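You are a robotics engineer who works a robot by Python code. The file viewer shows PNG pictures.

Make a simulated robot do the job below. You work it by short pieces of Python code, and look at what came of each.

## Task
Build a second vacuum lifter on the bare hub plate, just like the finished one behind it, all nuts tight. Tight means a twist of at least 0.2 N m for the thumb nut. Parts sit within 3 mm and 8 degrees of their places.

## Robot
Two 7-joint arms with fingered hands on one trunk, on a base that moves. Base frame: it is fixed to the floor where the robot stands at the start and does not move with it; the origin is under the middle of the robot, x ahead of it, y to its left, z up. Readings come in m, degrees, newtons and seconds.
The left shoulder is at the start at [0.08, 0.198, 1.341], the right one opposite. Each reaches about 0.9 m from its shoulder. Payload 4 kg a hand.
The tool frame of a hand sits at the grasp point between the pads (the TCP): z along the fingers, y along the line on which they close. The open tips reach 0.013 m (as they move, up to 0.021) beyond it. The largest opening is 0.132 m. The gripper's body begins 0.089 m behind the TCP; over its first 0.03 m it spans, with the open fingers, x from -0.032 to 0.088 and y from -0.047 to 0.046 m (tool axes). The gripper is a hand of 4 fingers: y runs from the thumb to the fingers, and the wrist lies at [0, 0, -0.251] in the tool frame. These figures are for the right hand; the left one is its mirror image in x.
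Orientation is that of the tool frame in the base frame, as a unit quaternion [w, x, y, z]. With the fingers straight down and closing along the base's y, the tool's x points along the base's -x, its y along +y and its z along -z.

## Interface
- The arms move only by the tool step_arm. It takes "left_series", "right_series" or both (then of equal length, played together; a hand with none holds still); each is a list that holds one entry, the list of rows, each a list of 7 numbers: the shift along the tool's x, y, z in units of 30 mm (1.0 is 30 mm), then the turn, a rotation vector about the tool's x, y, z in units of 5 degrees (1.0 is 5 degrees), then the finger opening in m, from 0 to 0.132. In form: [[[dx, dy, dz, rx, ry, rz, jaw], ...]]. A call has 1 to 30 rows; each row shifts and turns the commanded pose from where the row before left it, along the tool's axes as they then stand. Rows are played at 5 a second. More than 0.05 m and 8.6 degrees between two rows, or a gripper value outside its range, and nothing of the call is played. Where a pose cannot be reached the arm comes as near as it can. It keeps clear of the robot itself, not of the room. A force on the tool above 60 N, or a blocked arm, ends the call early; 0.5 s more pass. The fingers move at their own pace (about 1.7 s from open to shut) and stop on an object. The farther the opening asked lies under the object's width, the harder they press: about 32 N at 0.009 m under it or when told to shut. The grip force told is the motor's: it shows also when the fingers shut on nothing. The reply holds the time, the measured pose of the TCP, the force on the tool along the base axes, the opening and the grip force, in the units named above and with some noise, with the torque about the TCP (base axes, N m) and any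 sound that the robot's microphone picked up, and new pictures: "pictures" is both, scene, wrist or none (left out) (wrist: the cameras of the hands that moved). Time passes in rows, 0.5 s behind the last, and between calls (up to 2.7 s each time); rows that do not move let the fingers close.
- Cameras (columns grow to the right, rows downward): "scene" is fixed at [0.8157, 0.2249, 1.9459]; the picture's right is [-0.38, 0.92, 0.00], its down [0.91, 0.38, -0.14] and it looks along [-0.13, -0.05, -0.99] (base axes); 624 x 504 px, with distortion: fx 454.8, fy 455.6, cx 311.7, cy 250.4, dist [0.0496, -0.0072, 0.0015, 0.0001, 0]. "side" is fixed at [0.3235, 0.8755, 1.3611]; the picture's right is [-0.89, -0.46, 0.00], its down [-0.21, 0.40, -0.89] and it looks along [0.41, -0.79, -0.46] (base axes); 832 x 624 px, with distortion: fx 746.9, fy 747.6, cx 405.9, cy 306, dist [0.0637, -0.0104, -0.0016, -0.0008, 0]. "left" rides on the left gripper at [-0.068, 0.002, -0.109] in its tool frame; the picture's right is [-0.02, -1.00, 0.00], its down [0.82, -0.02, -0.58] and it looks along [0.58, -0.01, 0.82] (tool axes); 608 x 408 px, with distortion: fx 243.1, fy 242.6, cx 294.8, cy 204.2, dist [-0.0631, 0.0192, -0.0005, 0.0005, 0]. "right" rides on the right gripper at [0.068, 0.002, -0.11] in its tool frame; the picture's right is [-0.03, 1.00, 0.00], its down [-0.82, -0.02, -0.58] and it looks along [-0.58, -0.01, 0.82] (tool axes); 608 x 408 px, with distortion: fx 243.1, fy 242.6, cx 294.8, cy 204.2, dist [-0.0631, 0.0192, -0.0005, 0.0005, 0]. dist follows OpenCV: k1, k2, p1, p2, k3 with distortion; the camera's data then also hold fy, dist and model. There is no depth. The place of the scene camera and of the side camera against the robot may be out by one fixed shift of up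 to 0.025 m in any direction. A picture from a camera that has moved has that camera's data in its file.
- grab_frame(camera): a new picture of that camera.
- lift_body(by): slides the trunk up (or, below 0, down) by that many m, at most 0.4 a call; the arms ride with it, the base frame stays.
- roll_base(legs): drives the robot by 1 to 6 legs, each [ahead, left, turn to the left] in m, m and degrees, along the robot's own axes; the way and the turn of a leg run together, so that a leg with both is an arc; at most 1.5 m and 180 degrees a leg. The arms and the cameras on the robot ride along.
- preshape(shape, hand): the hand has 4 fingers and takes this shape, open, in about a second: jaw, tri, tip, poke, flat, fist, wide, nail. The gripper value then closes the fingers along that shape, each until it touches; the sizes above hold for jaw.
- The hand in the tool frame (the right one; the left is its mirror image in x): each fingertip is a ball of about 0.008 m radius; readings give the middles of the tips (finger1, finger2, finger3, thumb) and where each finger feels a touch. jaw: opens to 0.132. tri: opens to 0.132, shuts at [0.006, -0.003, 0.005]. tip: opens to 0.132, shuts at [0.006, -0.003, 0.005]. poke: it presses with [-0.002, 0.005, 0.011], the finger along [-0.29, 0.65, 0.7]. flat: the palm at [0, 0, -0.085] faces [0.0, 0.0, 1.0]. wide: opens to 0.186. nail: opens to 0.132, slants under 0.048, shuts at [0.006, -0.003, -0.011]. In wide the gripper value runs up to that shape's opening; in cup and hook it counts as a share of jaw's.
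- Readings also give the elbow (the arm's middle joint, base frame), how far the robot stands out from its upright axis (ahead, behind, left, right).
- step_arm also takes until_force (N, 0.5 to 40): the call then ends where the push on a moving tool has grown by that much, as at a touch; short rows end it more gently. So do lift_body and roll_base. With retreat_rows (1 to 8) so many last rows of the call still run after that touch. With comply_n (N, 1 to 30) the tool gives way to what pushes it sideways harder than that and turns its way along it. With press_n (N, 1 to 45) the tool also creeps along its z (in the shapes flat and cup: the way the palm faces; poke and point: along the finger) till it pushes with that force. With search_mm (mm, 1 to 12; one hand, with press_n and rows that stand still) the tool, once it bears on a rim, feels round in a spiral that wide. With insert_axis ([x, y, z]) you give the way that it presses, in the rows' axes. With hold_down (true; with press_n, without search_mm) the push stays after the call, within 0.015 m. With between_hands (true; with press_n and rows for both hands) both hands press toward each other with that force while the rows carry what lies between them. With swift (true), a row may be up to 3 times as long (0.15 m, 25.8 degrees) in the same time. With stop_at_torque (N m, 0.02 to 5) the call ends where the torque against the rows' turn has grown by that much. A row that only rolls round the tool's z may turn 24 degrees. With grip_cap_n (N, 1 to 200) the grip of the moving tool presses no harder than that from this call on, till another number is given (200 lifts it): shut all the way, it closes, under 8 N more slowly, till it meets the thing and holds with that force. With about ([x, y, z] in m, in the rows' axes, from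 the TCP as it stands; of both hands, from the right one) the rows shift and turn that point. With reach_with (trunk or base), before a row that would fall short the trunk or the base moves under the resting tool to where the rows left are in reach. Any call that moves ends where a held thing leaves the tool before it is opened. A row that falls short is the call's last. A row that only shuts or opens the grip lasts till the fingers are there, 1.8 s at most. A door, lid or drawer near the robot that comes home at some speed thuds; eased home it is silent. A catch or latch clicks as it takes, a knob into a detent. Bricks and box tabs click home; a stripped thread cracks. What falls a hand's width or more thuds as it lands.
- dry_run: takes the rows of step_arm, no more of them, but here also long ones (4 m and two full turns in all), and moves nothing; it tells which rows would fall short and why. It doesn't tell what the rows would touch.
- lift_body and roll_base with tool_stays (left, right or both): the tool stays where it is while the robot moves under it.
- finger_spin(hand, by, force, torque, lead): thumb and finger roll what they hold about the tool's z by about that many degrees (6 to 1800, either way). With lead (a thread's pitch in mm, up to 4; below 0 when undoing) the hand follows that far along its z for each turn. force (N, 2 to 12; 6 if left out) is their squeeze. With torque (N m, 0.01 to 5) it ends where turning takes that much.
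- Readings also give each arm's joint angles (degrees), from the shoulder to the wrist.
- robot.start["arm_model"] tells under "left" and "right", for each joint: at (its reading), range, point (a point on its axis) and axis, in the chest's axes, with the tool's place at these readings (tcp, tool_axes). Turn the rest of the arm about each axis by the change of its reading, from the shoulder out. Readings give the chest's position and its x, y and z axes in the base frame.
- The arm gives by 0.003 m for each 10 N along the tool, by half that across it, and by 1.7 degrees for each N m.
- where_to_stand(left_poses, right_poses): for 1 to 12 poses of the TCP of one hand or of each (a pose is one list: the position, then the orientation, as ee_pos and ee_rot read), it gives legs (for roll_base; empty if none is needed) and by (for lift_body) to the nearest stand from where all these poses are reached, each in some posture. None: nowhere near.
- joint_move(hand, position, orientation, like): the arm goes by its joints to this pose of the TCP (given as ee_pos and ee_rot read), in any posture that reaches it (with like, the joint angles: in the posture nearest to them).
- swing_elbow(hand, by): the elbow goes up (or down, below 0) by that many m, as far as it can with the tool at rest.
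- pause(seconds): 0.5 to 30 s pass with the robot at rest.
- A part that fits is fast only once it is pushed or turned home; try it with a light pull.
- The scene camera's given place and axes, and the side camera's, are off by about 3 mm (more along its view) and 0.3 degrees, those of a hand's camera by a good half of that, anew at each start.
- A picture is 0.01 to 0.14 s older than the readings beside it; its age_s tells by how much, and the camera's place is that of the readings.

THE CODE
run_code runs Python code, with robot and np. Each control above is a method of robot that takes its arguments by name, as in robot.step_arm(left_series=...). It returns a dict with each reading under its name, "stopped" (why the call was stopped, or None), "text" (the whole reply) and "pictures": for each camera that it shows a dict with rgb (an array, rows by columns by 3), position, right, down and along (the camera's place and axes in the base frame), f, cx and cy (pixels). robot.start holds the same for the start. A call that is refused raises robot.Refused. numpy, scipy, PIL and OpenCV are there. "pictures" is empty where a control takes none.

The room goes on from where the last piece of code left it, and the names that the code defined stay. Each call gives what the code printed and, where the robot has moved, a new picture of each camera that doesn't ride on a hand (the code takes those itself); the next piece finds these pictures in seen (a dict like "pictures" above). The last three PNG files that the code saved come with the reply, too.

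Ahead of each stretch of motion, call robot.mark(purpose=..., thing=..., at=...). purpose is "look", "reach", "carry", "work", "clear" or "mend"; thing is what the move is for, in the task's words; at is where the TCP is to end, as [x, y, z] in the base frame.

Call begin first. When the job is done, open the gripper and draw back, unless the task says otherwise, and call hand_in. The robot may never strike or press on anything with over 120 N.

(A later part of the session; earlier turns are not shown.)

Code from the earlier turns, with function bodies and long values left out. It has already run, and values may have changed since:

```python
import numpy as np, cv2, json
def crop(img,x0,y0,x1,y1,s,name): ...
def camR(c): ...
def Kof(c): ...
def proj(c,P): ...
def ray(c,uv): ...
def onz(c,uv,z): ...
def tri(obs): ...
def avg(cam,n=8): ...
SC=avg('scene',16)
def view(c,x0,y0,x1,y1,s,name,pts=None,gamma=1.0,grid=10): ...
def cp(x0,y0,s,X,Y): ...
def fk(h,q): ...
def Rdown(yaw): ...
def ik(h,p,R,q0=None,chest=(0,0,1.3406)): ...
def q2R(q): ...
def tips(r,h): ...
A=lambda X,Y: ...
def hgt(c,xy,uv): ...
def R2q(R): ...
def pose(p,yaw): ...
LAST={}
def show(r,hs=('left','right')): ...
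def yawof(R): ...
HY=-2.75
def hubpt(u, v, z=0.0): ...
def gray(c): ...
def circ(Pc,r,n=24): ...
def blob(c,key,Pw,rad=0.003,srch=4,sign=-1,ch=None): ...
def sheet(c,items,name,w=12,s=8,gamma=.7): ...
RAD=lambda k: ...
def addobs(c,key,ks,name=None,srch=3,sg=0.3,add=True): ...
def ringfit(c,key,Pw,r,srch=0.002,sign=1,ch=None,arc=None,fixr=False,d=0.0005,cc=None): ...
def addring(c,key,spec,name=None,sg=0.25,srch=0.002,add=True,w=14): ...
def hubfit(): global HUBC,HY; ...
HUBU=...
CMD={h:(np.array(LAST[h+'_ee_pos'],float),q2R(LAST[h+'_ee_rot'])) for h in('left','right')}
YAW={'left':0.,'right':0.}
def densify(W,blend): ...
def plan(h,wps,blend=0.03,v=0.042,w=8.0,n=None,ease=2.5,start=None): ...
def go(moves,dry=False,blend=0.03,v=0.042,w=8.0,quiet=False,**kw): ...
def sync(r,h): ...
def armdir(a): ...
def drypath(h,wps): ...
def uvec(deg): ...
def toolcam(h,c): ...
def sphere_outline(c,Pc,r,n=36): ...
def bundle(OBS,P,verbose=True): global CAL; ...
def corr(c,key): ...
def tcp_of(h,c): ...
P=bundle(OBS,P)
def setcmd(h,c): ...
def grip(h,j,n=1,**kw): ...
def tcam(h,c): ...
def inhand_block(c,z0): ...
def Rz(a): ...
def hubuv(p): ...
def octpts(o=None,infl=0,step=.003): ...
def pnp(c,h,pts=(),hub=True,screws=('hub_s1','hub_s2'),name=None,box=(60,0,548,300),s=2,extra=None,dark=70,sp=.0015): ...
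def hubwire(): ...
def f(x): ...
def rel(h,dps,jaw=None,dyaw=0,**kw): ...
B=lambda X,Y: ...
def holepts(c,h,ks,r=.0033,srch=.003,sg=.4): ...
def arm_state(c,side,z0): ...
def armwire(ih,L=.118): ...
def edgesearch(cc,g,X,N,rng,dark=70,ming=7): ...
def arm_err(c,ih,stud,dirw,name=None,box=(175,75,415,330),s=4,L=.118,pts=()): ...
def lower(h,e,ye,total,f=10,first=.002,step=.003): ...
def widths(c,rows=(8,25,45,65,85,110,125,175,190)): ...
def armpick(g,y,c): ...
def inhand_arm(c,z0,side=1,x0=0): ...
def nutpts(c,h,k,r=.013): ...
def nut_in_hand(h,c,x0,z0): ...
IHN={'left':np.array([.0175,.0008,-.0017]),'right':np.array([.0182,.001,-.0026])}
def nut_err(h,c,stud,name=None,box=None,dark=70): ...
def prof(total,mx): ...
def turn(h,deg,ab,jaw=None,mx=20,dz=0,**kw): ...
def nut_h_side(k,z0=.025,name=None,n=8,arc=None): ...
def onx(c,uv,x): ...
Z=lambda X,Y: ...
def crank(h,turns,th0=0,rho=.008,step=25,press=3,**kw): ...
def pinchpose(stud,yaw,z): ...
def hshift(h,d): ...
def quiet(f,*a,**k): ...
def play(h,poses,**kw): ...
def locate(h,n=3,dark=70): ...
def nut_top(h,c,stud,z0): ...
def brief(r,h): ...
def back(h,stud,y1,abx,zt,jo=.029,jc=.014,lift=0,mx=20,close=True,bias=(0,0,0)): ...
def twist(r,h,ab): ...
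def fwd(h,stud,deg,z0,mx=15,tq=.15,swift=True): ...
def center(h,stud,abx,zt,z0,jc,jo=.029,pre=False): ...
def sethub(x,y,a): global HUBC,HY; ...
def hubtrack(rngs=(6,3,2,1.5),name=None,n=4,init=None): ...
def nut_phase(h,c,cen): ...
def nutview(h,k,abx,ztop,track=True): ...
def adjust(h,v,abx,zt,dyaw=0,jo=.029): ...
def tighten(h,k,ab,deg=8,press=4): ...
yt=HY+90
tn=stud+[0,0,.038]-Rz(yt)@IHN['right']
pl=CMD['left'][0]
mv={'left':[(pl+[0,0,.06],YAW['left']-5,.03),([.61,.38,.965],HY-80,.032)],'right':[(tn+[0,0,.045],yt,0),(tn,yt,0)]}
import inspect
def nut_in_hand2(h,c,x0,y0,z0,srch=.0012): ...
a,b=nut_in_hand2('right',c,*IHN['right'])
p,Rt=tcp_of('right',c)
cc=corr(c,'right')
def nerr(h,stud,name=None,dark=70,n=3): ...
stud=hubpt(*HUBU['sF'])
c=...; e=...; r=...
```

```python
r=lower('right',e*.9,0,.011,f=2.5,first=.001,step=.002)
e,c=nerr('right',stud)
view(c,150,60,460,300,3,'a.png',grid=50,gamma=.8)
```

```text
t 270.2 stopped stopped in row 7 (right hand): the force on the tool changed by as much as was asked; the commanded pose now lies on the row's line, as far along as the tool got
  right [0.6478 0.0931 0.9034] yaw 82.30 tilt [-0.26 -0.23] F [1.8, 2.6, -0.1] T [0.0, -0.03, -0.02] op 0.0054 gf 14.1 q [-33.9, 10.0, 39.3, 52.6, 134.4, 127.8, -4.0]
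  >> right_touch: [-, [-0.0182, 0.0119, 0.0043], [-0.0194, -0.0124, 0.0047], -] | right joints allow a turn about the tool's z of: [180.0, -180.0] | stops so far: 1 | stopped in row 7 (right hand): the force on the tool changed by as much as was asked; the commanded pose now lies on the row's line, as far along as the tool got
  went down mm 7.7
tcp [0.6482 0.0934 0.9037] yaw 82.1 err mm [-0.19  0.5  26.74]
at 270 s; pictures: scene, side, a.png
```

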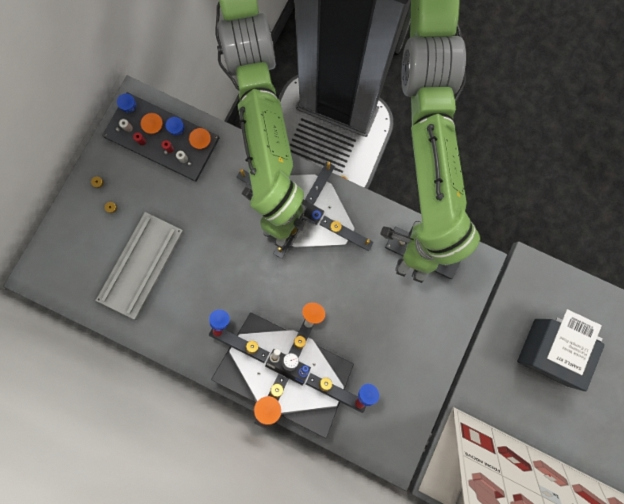

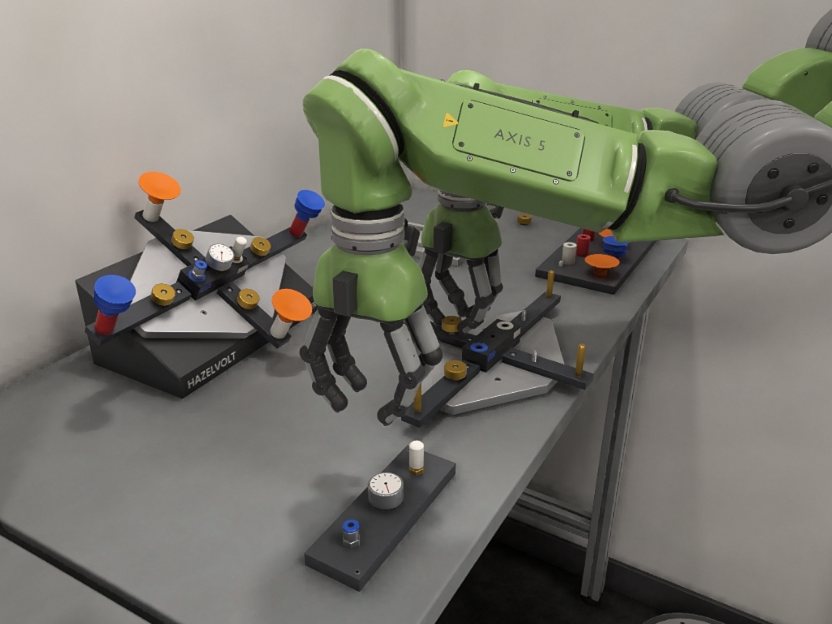

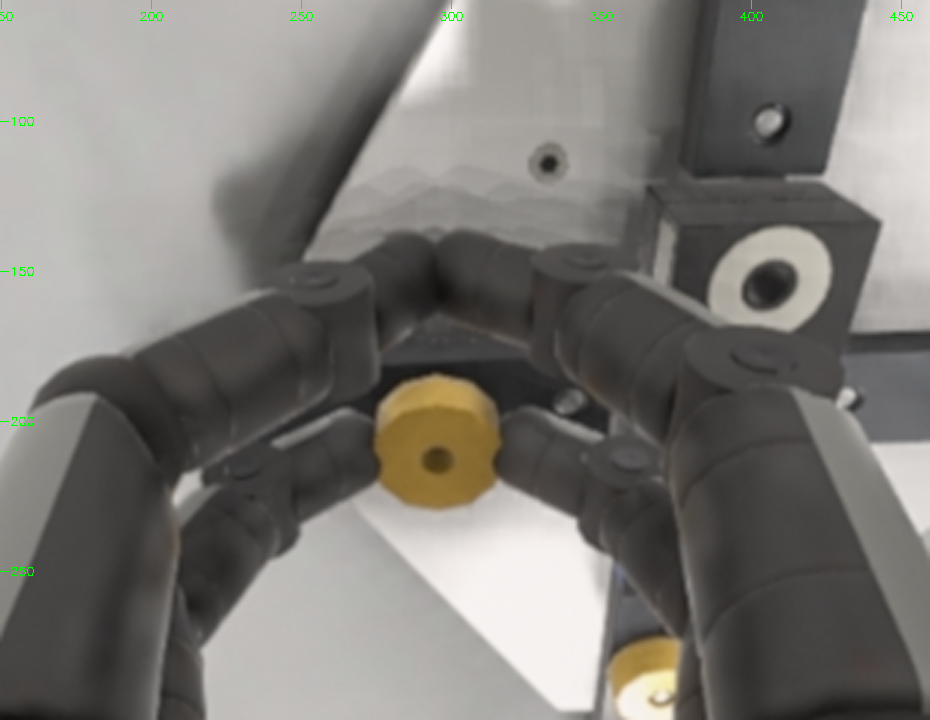

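```python
sc=avg('scene',4); cs=corr(SC,'scene')
for uv in [(145,213),(183,229),(135,319),(97,301)]: print(np.round(onz(cs,uv,.874),3))
for k in('nut1','nut2'):
    Pc,rr,q=ringfit(sc,'scene',P[k],.0127,.004,sign=-1,ch=(1,0,-1),cc=cs); print(k,Pc,rr,q)
view(sc,60,150,200,260,6,'a.png',pts=proj(cs,[P['nut1'],P['nut2']]),gamma=.8,grid=0)
h='right'; p0=CMD[h][0]
yn=105; tgt=P['nut2']-Rz(yn)@np.array([.0182,.0006,0]); 
W=[(p0+[0,0,.06],82.3,.029),(np.r_[tgt[:2],.96],yn,.036),(np.r_[tgt[:2],.905],yn,.036)]
go({h:W},dry=True)
```

```text
[ 0.745 -0.224  0.874]
[ 0.745 -0.126  0.874]
[ 0.975 -0.138  0.874]
[ 0.971 -0.235  0.874]
nut1 [ 0.7196 -0.3605  0.8741] 0.013022399643907712 1.8954499959945679
nut2 [ 0.7624 -0.3052  0.8737] 0.012966531936742366 2.0654335021972656
16 rows: every row is in reach
right fingertips at the last pose, as now bent (base frame): [[0.766, -0.342, 0.902], [0.746, -0.31, 0.902], [0.779, -0.302, 0.901], [0.776, -0.341, 0.902]]
at 270 s; pictures: scene, side, a.png
```

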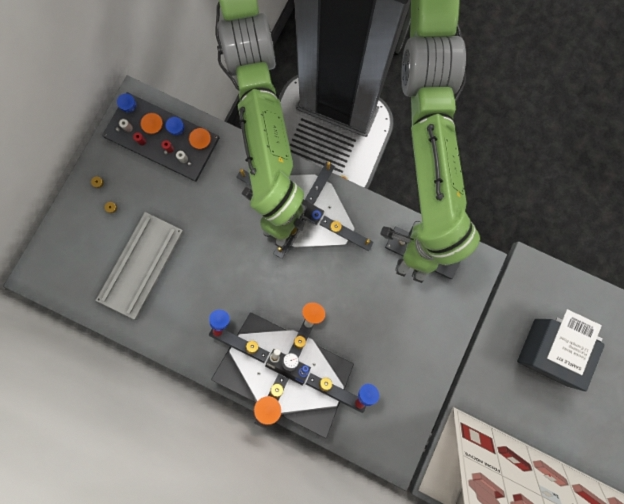

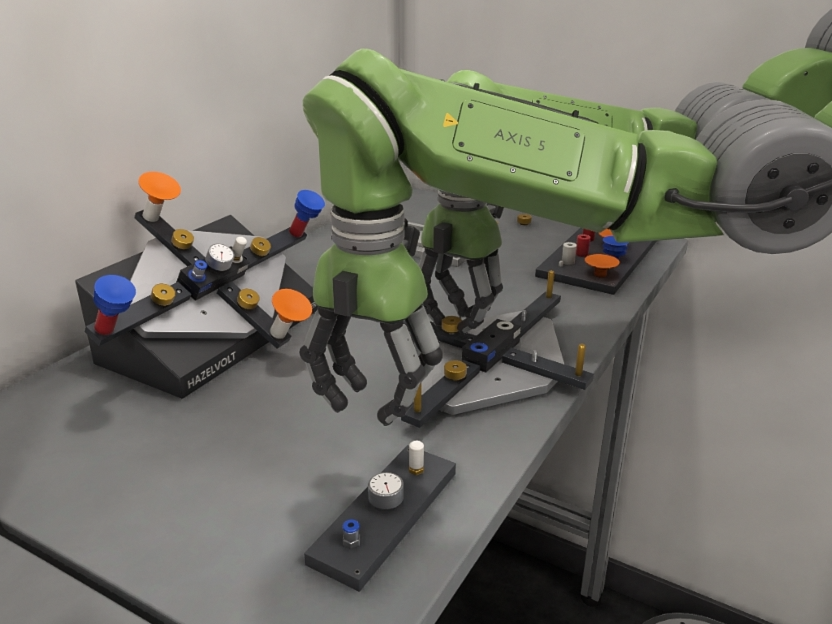

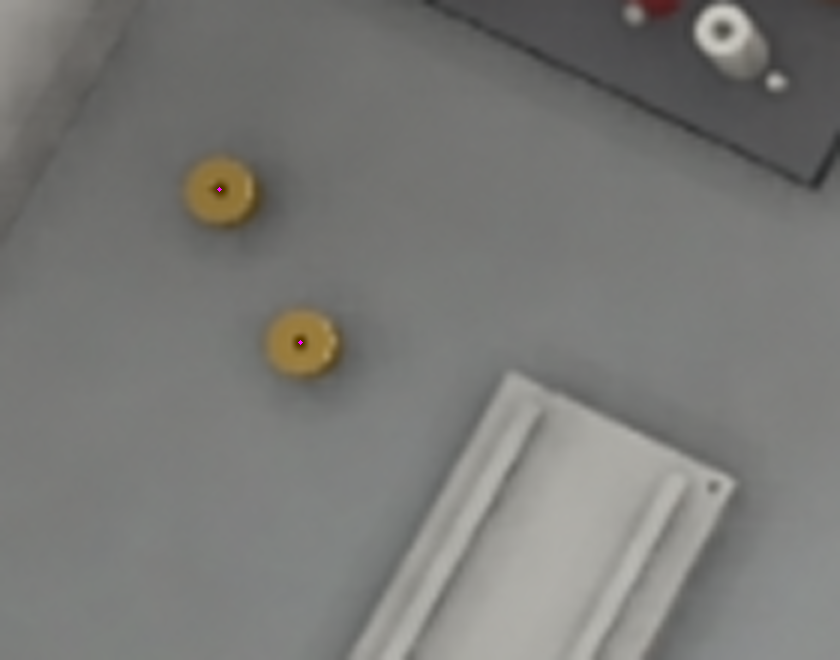

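```python
robot.mark(purpose='clear',thing='thumb nut on the far stud',at=[float(x) for x in p0+[0,0,.06]])
r=grip(h,.029,1)
robot.mark(purpose='reach',thing='thumb nut for the near arm',at=[float(tgt[0]),float(tgt[1]),.877])
r=go({h:W})
c=avg(h,4); tc=tcam(h,c); zt=.874-LAST[h+'_ee_pos'][2]
for k in ('nut1','nut2'): nutpts(c,h,k)
view(c,100,0,500,330,2.5,'a.png',pts=proj(corr(c,h),[P['nut1'],P['nut2']]),grid=50,gamma=.8)
```

```text
t 271.4 stopped None
  right [0.6476 0.0923 0.9031] yaw 82.30 tilt [-0.26 -0.23] F [-0.4, -0.3, -0.8] T [-0.02, 0.01, 0.02] op 0.0295 gf 0.1 q [-33.9, 10.0, 39.3, 52.6, 134.3, 127.8, -4.0]
  >> left_mean force: [0.22, 0.2, 0.06] | right_mean force: [0.45, 0.98, 0.23] | right joints allow a turn about the tool's z of: [180.0, -180.0] | stops so far: 1
  tips [[0.018, 0.0227, 0.0046], [-0.0179, 0.0225, 0.0047], [-0.0181, -0.0228, 0.005], [0.0175, -0.0223, 0.0051]]
t 275.5 stopped None
  right [ 0.7669 -0.3232  0.9065] yaw 104.95 tilt [-0.05 -0.25] F [-0.5, -0.4, 0.4] T [-0.02, -0.01, 0.02] op 0.0355 gf 0.1 q [15.4, 24.5, 35.5, 33.6, 142.0, 114.4, -68.3]
  >> right joints allow a turn about the tool's z of: [240.0, -110.0] | stops so far: 1
  err mm [-0.8  0.3  1.5] rows 16
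nut1 [0.8 0.9] 3.22 4.6
  outer [1.1 0.8] 12.49 3.9
nut2 [0.  0.8] 3.26 8.2
  outer [ 0.3 -0.1] 13.26 3.3
at 276 s; pictures: scene, side, a.png
```

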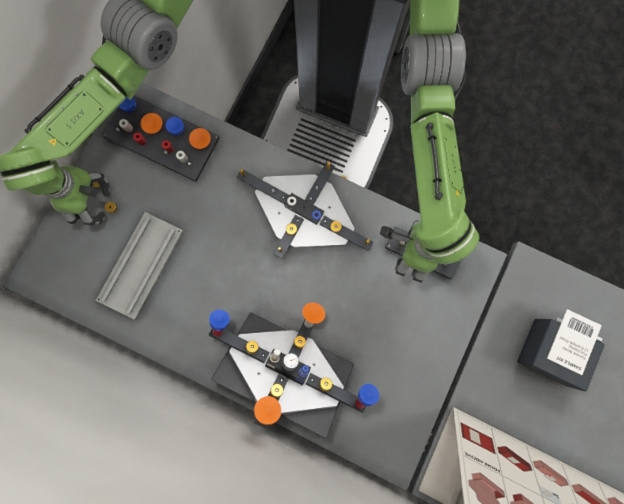

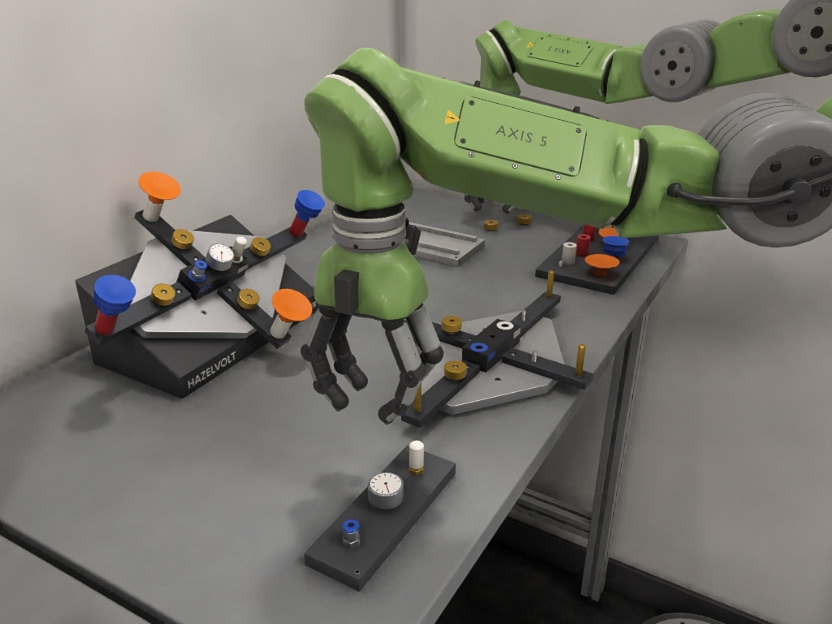

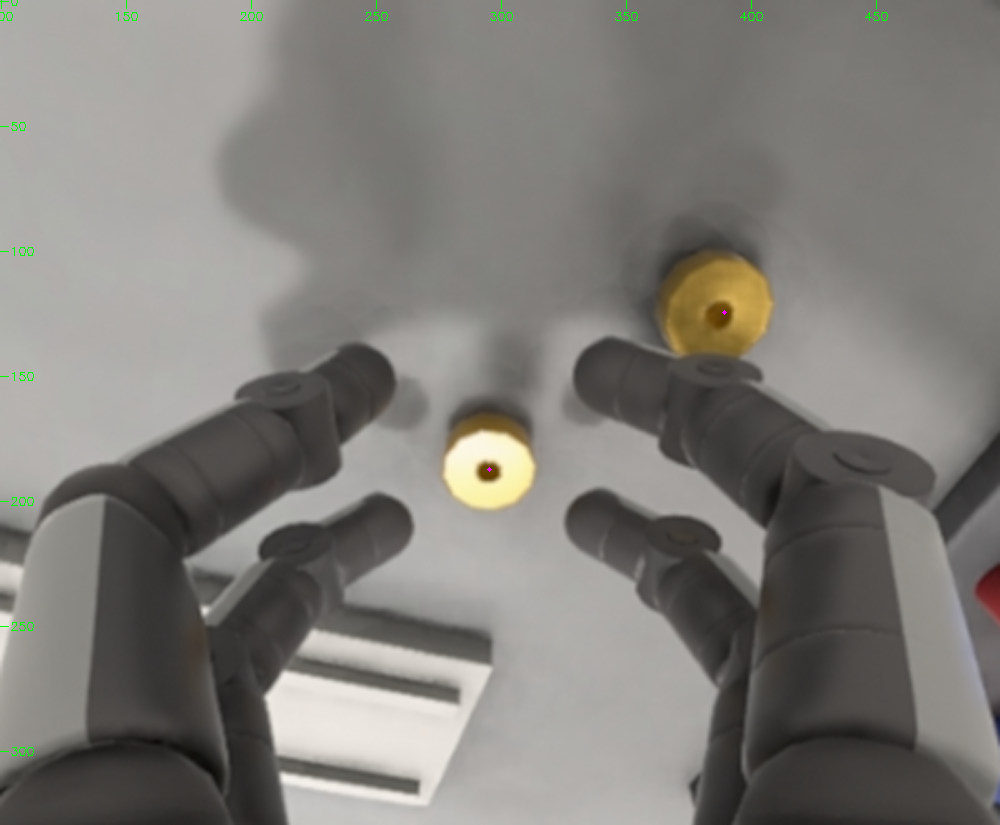

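```python
def nutrel(h,c,Pn,abx,aby=.0006):
    Pc,rr,q=ringfit(c,h,Pn,.0033,.003); p,Rt=tcp_of(h,c); d=Pc-(p+Rt@Rdown(0).T@np.array([abx,aby,0])); print('nut from pinch mm',np.round(d*1000,2),'r %.2f q %.1f'%(rr*1000,q)); return d
d=nutrel(h,c,P['nut2'],.0182)
rel(h,[[d[0]*.5,d[1]*.5,-.006],[d[0]*.5,d[1]*.5,-.011],[0,0,-.006]],jaw=[.035,.033,.032])
c=avg(h,3); d=nutrel(h,c,P['nut2'],.0182)
if np.hypot(*d[:2])<.002:
    rel(h,[[d[0]*.8,d[1]*.8,-.003]]+[[0,0,-.002]]*4,until_force=2)
    c=avg(h,3); d=nutrel(h,c,P['nut2'],.0182)
view(c,150,60,460,300,3,'a.png',grid=50,gamma=.8)
```

```text
nut from pinch mm [  0.21   1.69 -32.17] r 3.26 q 8.2
t 276.6 stopped None
  right [ 0.7675 -0.3224  0.8824] yaw 104.95 tilt [-0.14 -0.18] F [0.0, 0.1, -0.1] T [0.02, 0.02, 0.0] op 0.0327 gf 0.1 q [15.3, 26.9, 30.7, 31.4, 145.4, 107.8, -64.7]
  >> right joints allow a turn about the tool's z of: [240.0, -110.0] | stops so far: 1
nut from pinch mm [-0.82 -1.17 -8.68] r 3.26 q 7.6
t 278.3 stopped stopped in row 5 (right hand): the force on the tool changed by as much as was asked; the commanded pose now lies on the row's line, as far along as the tool got
  right [ 0.7671 -0.3213  0.8755] yaw 104.95 tilt [-0.05 -0.25] F [0.7, 0.4, 0.9] T [0.02, 0.03, -0.01] op 0.0315 gf 0.1 q [15.3, 27.1, 29.4, 31.4, 146.1, 106.3, -64.0]
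  >> right_touch: [-, [-0.0199, 0.023, 0.0145], -, -] | right joints allow a turn about the tool's z of: [240.0, -110.0] | stops so far: 1 | stopped in row 5 (right hand): the force on the tool changed by as much as was asked; the commanded pose now lies on the row's line, as far along as the tool got
nut from pinch mm [ 0.04  0.07 -1.76] r 3.26 q 7.4
at 278 s; pictures: scene, side, a.png
```

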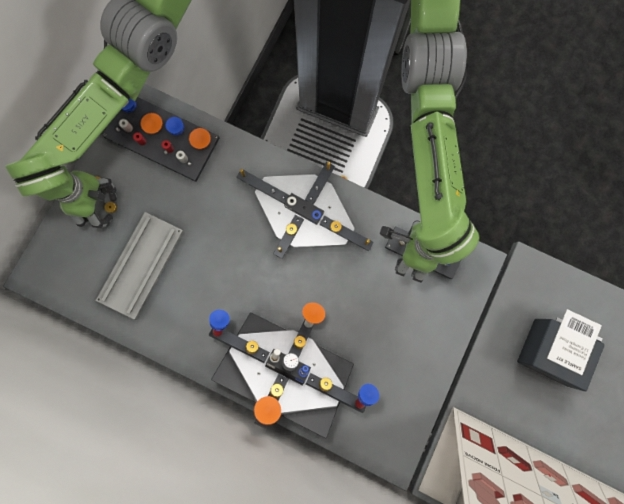

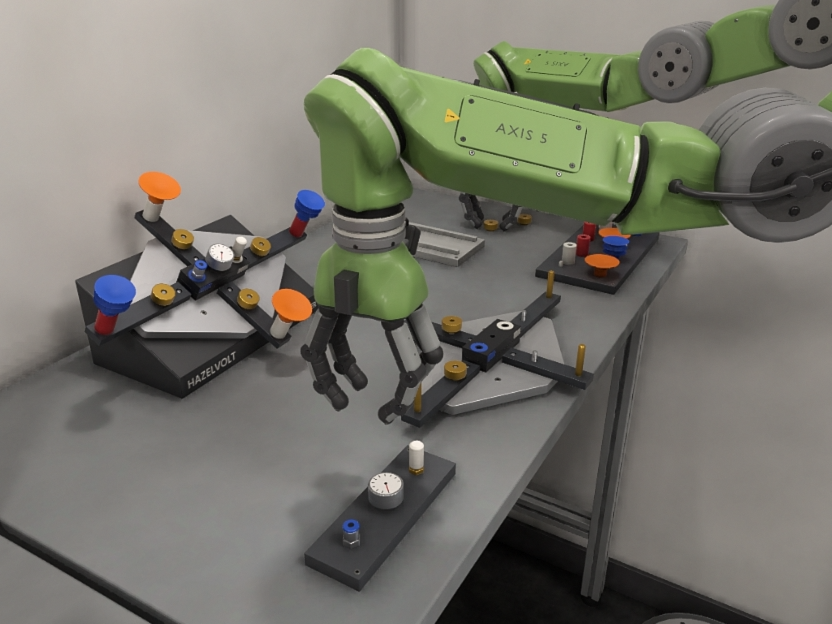

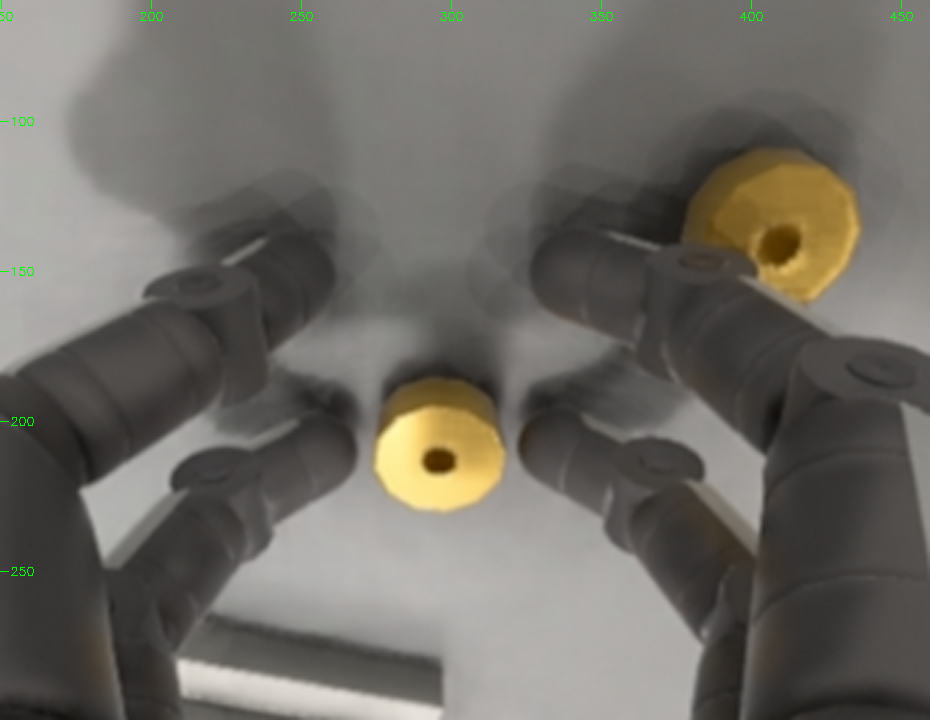

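```python
r=rel(h,[[0,0,.0004]],jaw=0.0,grip_cap_n=14)
r=grip(h,0.0,1)
c=avg(h,3); nut_in_hand2(h,c,.0182,.0007,-.0024)
view(c,150,60,460,300,3,'a.png',grid=50,gamma=.8)
stud=hubpt(*HUBU['sN']); yp=82.2; tN=stud-Rz(yp)@np.array([.0183,.0007,0])
print(tN)
W=[(CMD[h][0]+[0,0,.085],100,0),(np.r_[tN[:2],.96],yp,0),(np.r_[tN[:2],stud[2]+.0026+.042],yp,0)]
go({h:W},dry=True)
```

```text
t 280.0 stopped None
  right [ 0.7671 -0.3222  0.8744] yaw 104.95 tilt [-0.14 -0.18] F [-0.3, 0.0, 0.4] T [-0.01, 0.02, -0.02] op 0.0036 gf 14.4 q [15.3, 27.1, 29.4, 31.3, 146.1, 106.3, -64.1]
  >> right_touch: [-, [-0.0175, 0.0124, 0.0064], [-0.0193, -0.0133, 0.0053], -] | right joints allow a turn about the tool's z of: [240.0, -110.0] | stops so far: 1
t 280.3 stopped None
  right [ 0.7673 -0.3224  0.8744] yaw 105.11 tilt [-0.05 -0.25] F [1.2, 0.5, -1.5] T [-0.02, 0.02, 0.0] op 0.004 gf 13.8 q [15.4, 27.1, 29.4, 31.4, 146.2, 106.2, -64.1]
  >> left_mean force: [-0.28, -0.41, -0.12] | right_mean force: [-0.21, 0.3, 0.21] | right_touch: [-, [-0.0176, 0.0105, 0.0045], [-0.0192, -0.0131, 0.0046], -] | right joints allow a turn about the tool's z of: [240.0, -110.0] | stops so far: 1
  tips [[0.0187, 0.007, 0.005], [-0.0177, 0.0179, 0.0048], [-0.019, -0.0171, 0.0053], [0.0172, -0.0038, 0.0036]]
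right hole [19.36 -0.5  -2.4 ] 3.29 7.7 outer [19.33 -0.59 -2.4 ] 12.75 4.4
[0.5334 0.1088 0.8743]
17 rows: every row is in reach
right fingertips at the last pose, as now bent (base frame): [[0.524, 0.09, 0.911], [0.519, 0.127, 0.91], [0.553, 0.123, 0.91], [0.534, 0.089, 0.912]]
at 280 s; pictures: scene, side, a.png
```

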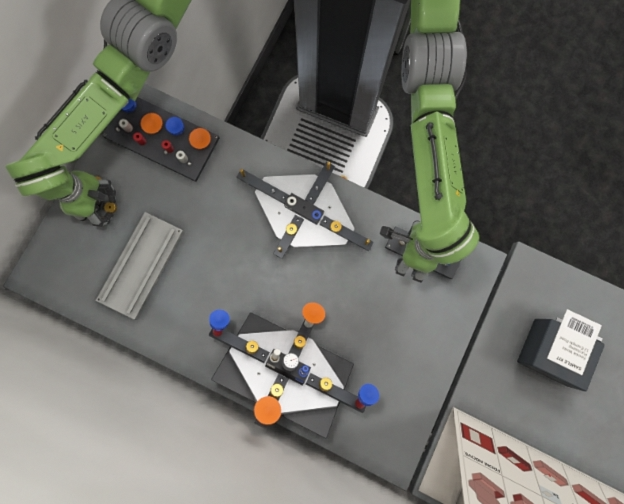

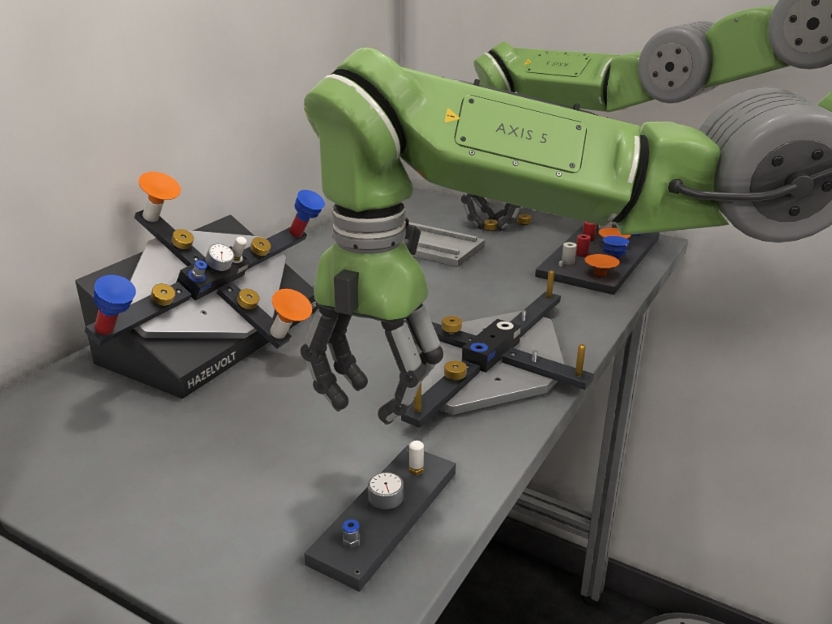

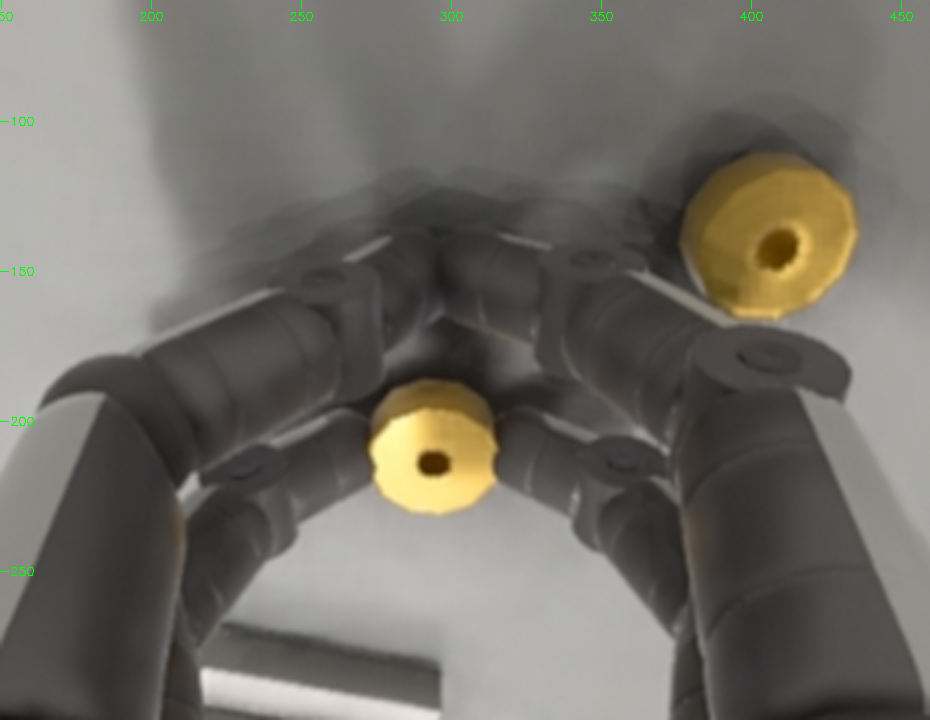

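```python
IHN[h]=np.array([.019,-.0005,-.002]); tN=stud-Rz(yp)@IHN[h]
W=[(CMD[h][0]+[0,0,.085],100,0),(np.r_[tN[:2],.96],yp,0),(np.r_[tN[:2],stud[2]+.002+.041],yp,0)]
robot.mark(purpose='carry',thing='thumb nut for the near arm',at=[float(tN[0]),float(tN[1]),.903])
r=go({h:W})
c=avg(h,4); a,b=nut_in_hand2(h,c,*IHN[h])
E=pnp(c,h,name='a.png',box=(100,0,520,330),s=2.5,extra=[stud+[0,0,.022]])
e,_=nerr(h,stud)
```

```text
t 284.7 stopped None
  right [0.5322 0.1073 0.9145] yaw 82.62 tilt [-0.09 -0.08] F [-0.4, -1.0, -0.5] T [-0.02, -0.04, 0.02] op 0.0044 gf 14.2 q [-44.8, -9.8, 46.6, 69.5, 129.4, 135.2, 1.8]
  >> right_touch: [-, [-0.018, 0.011, 0.005], [-0.0181, -0.0134, 0.0047], -] | right joints allow a turn about the tool's z of: [180.0, -190.0] | stops so far: 1
  err mm [ 0.1 -0.9 -2.8] rows 17
right hole [19.01 -0.56 -2.  ] 3.26 5.7 outer [18.63 -0.53 -2.  ] 12.58 3.7
pnp d [0.24 1.4  1.15] [ 0.04 -0.02  0.  ] infl -0.15 edges 78 med 0.06 pts [ 2.7 -0.4  0.3 -0.5]
tcp [0.5315 0.1084 0.9167] yaw 82.5 err mm [-0.73  0.21 40.35]
at 285 s; pictures: scene, side, a.png
```

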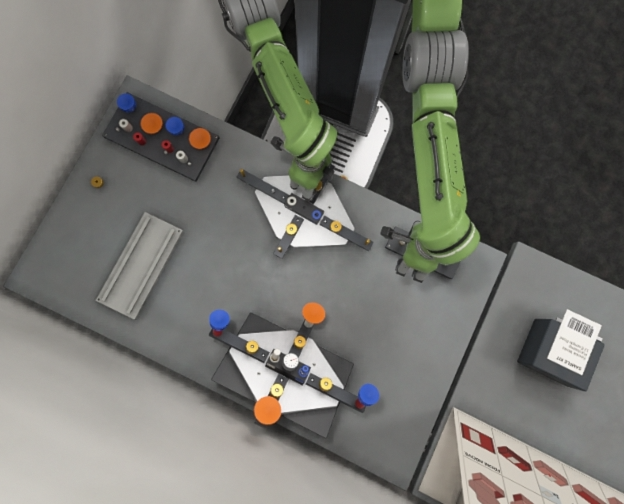

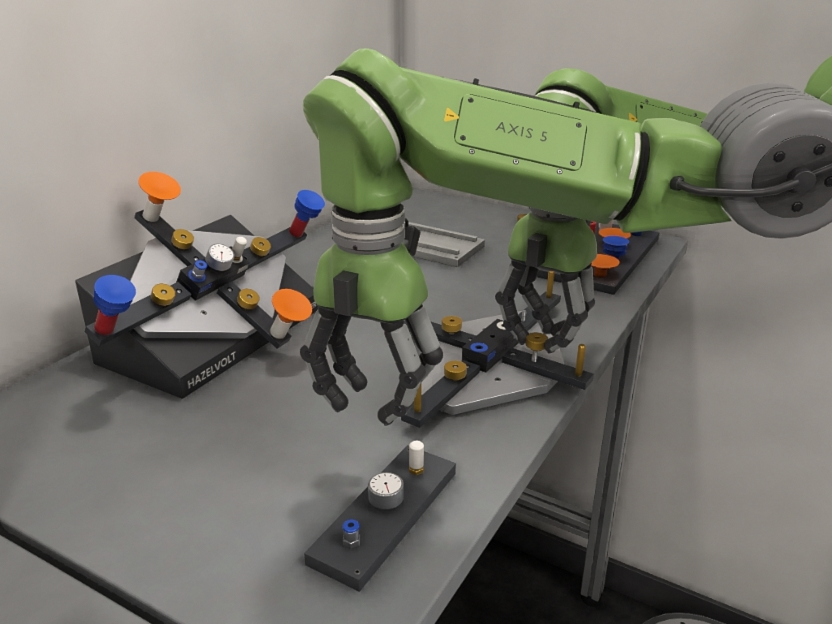

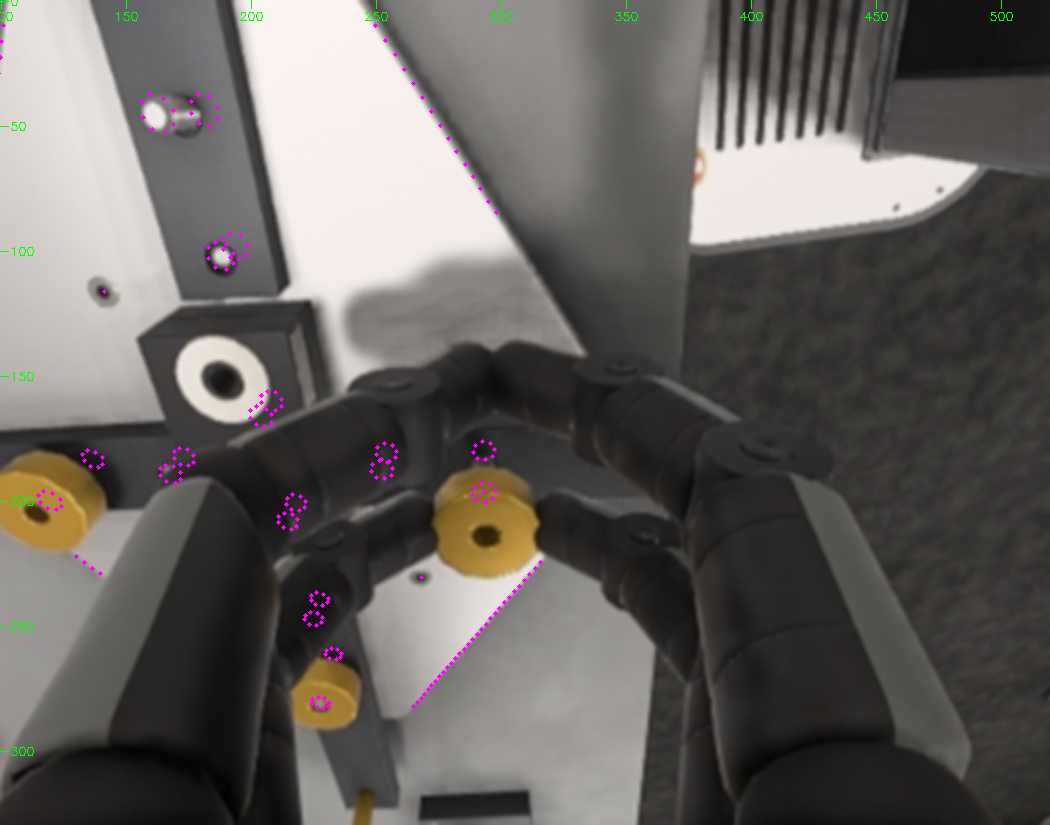

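```python
IHN[h]=np.array([.0189,-.00055,-.002])
rel(h,[[-e[0]*.45,-e[1]*.45,-.002],[-e[0]*.4,-e[1]*.4,-.002]],until_force=2.5)
e,c=nerr(h,stud)
if np.hypot(*e[:2])<.0012:
    r=lower(h,e*.9,0,.0115,f=2.5,first=.001,step=.002)
    e,c=nerr(h,stud)
view(c,150,60,460,300,3,'a.png',grid=50,gamma=.8)
```

```text
t 285.6 stopped None
  right [0.5318 0.1076 0.9099] yaw 82.62 tilt [-0.09 -0.08] F [-0.2, 0.0, 1.3] T [0.01, -0.01, 0.0] op 0.0044 gf 14.1 q [-44.7, -9.4, 45.6, 69.5, 130.3, 134.0, 2.5]
  >> right_touch: [-, [-0.0178, 0.0112, 0.0057], [-0.0174, -0.0125, 0.0057], -] | right joints allow a turn about the tool's z of: [180.0, -190.0] | stops so far: 1
tcp [0.5319 0.1072 0.911 ] yaw 82.5 err mm [-0.27 -1.09 34.77]
t 287.6 stopped stopped in row 8 (right hand): the force on the tool changed by as much as was asked; the commanded pose now lies on the row's line, as far along as the tool got
  right [0.5322 0.1094 0.9025] yaw 82.46 tilt [0. 0.] F [1.6, 1.8, -1.4] T [0.01, -0.06, 0.01] op 0.0044 gf 14.1 q [-44.8, -8.9, 44.1, 69.5, 131.5, 132.2, 3.9]
  >> right_touch: [-, [-0.0173, 0.0106, 0.0047], [-0.0179, -0.0126, 0.0052], -] | right joints allow a turn about the tool's z of: [170.0, -190.0] | stops so far: 1 | stopped in row 8 (right hand): the force on the tool changed by as much as was asked; the commanded pose now lies on the row's line, as far along as the tool got
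  went down mm 7.4
tcp [0.5321 0.1085 0.9032] yaw 82.4 err mm [-0.09  0.2  26.85]
at 288 s; pictures: scene, side, a.png
```

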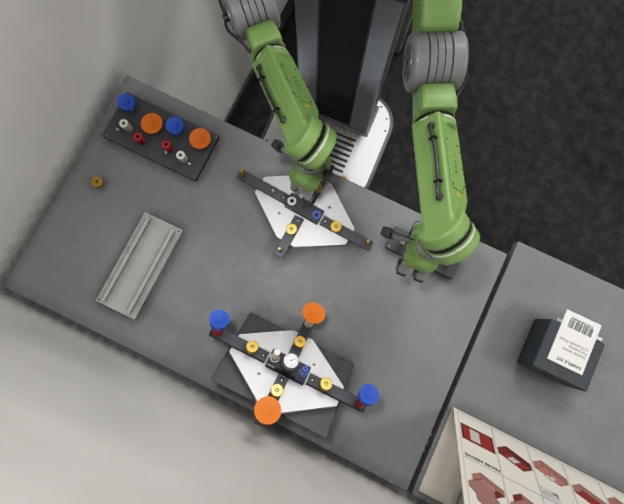

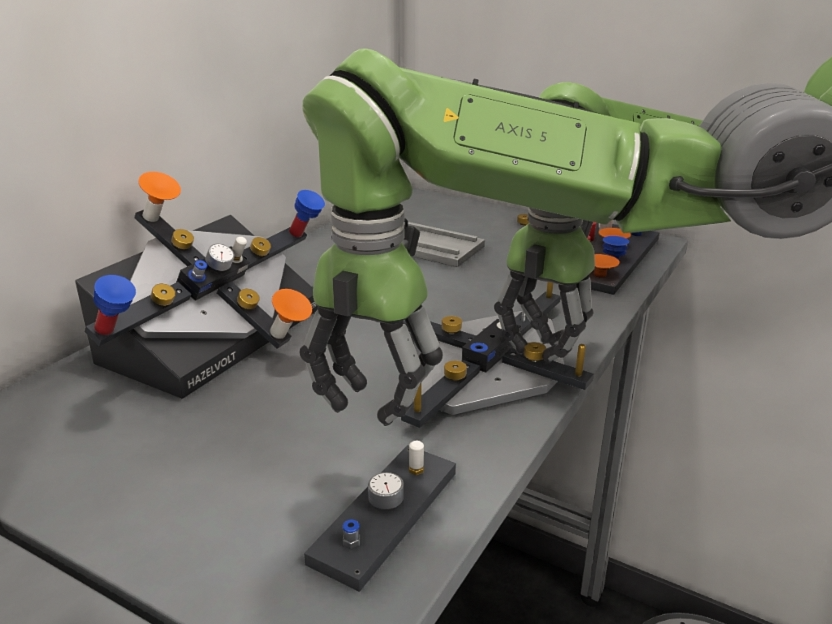

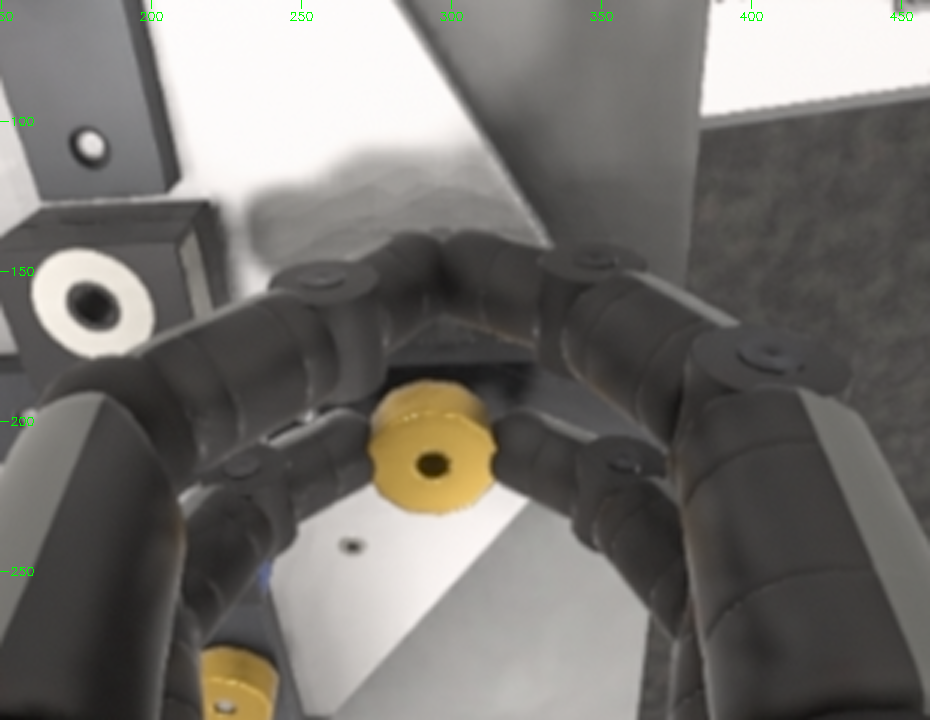

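```python
import types
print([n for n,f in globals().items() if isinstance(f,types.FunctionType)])
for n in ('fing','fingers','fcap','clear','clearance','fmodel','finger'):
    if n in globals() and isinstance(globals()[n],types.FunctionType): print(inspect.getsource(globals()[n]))
ab=np.array([.0183,.0006,0])
for y1 in (-40,-78):
    print(y1,drypath('right',[(stud+[0,0,.026]-Rz(y)@ab,y) for y in np.linspace(82,y1,7)[1:]]))
```

```text
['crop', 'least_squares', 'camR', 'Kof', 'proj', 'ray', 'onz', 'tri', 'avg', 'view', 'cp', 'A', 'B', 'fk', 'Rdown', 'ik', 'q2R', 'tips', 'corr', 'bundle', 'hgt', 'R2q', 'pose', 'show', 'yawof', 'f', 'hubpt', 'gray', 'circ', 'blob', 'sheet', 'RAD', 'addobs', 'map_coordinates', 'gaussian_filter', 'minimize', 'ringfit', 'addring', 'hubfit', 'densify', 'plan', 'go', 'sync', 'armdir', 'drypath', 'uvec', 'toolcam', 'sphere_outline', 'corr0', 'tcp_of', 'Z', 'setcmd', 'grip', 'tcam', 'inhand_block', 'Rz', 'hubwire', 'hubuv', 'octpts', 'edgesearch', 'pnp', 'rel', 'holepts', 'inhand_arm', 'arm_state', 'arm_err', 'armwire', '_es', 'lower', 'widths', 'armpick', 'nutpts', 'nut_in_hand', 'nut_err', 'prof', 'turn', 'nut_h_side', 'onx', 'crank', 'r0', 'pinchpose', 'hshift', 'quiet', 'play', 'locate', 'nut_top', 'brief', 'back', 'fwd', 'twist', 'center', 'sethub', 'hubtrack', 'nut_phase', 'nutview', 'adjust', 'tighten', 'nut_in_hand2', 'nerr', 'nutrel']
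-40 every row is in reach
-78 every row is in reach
at 288 s; pictures: scene, side
```

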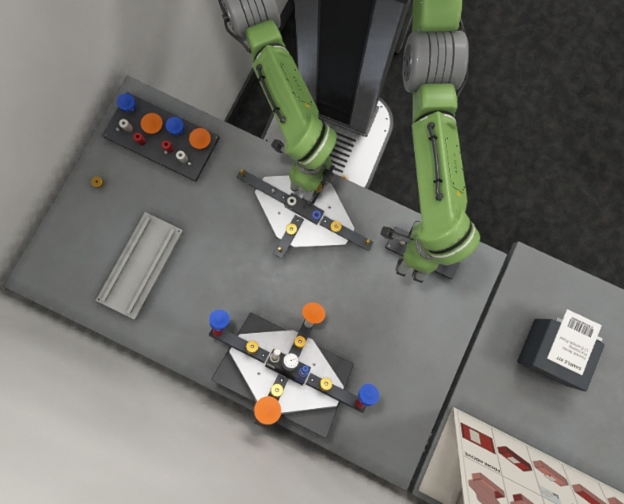

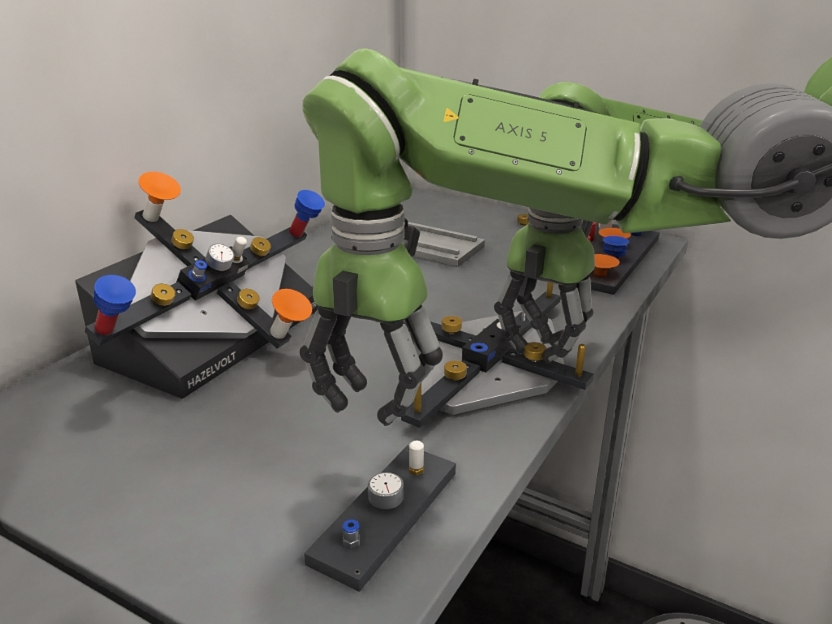

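```python
tc=tcam('right',c)
def onxx(uv,x):
    d=ray(tc,uv)[0]; s=(x-tc['position'][0])/d[0]; return np.round((tc['position']+s*d)*1000,1)
for off in (.0085,.010):
    print('off',off)
    print(' shut: cam distal',onxx((257.5,153.3),-.018-off),onxx((348,147),-.018-off),'mid',onxx((407,178),-.018-off),' far distal',onxx((231,215),.018-off),onxx((358,213),.018-off))
    print(' open32: cam distal',onxx((217,154.5),-.018-off),onxx((383.5,146.5),-.018-off),'mid',onxx((443,183),-.018-off),' far distal',onxx((225,216),.018-off),onxx((369.5,213),.018-off))
print(LAST['right_fingertips'])
print(' cap ends', onxx((240,154),-.027),onxx((275,153),-.027), onxx((380,175),-.027),onxx((433,185),-.027))
view(c,150,100,460,300,3.5,'a.png',grid=10,gamma=.55)
```

```text
off 0.0085
 shut: cam distal [-26.5 -14.6  14.5] [-26.5  24.3   9.8] mid [-26.5  39.5  37.9]  far distal [  9.5 -33.2  10.1] [ 9.5 32.9 10.4]
 open32: cam distal [-26.5 -31.9  14.5] [-26.5  39.8   9.8] mid [-26.5  50.3  41.6]  far distal [  9.5 -36.3  10.9] [ 9.5 38.9 10.6]
off 0.01
 shut: cam distal [-28. -14.  18.] [-28.   23.5  13.5] mid [-28.   38.2  40.5]  far distal [  8.  -32.6  12.1] [ 8.  32.3 12.3]
 open32: cam distal [-28.  -30.7  18. ] [-28.   38.4  13.5] mid [-28.   48.5  44.1]  far distal [  8.  -35.5  12.8] [ 8.  38.2 12.5]
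[[0.0187, 0.007, 0.005], [-0.018, 0.0161, 0.0054], [-0.019, -0.0171, 0.0053], [0.0172, -0.0038, 0.0036]]
 cap ends [-27.  -21.7  15.9] [-27.   -7.1  15.8] [-27.   30.6  36.4] [-27.   45.8  43.6]
at 288 s; pictures: a.png
```

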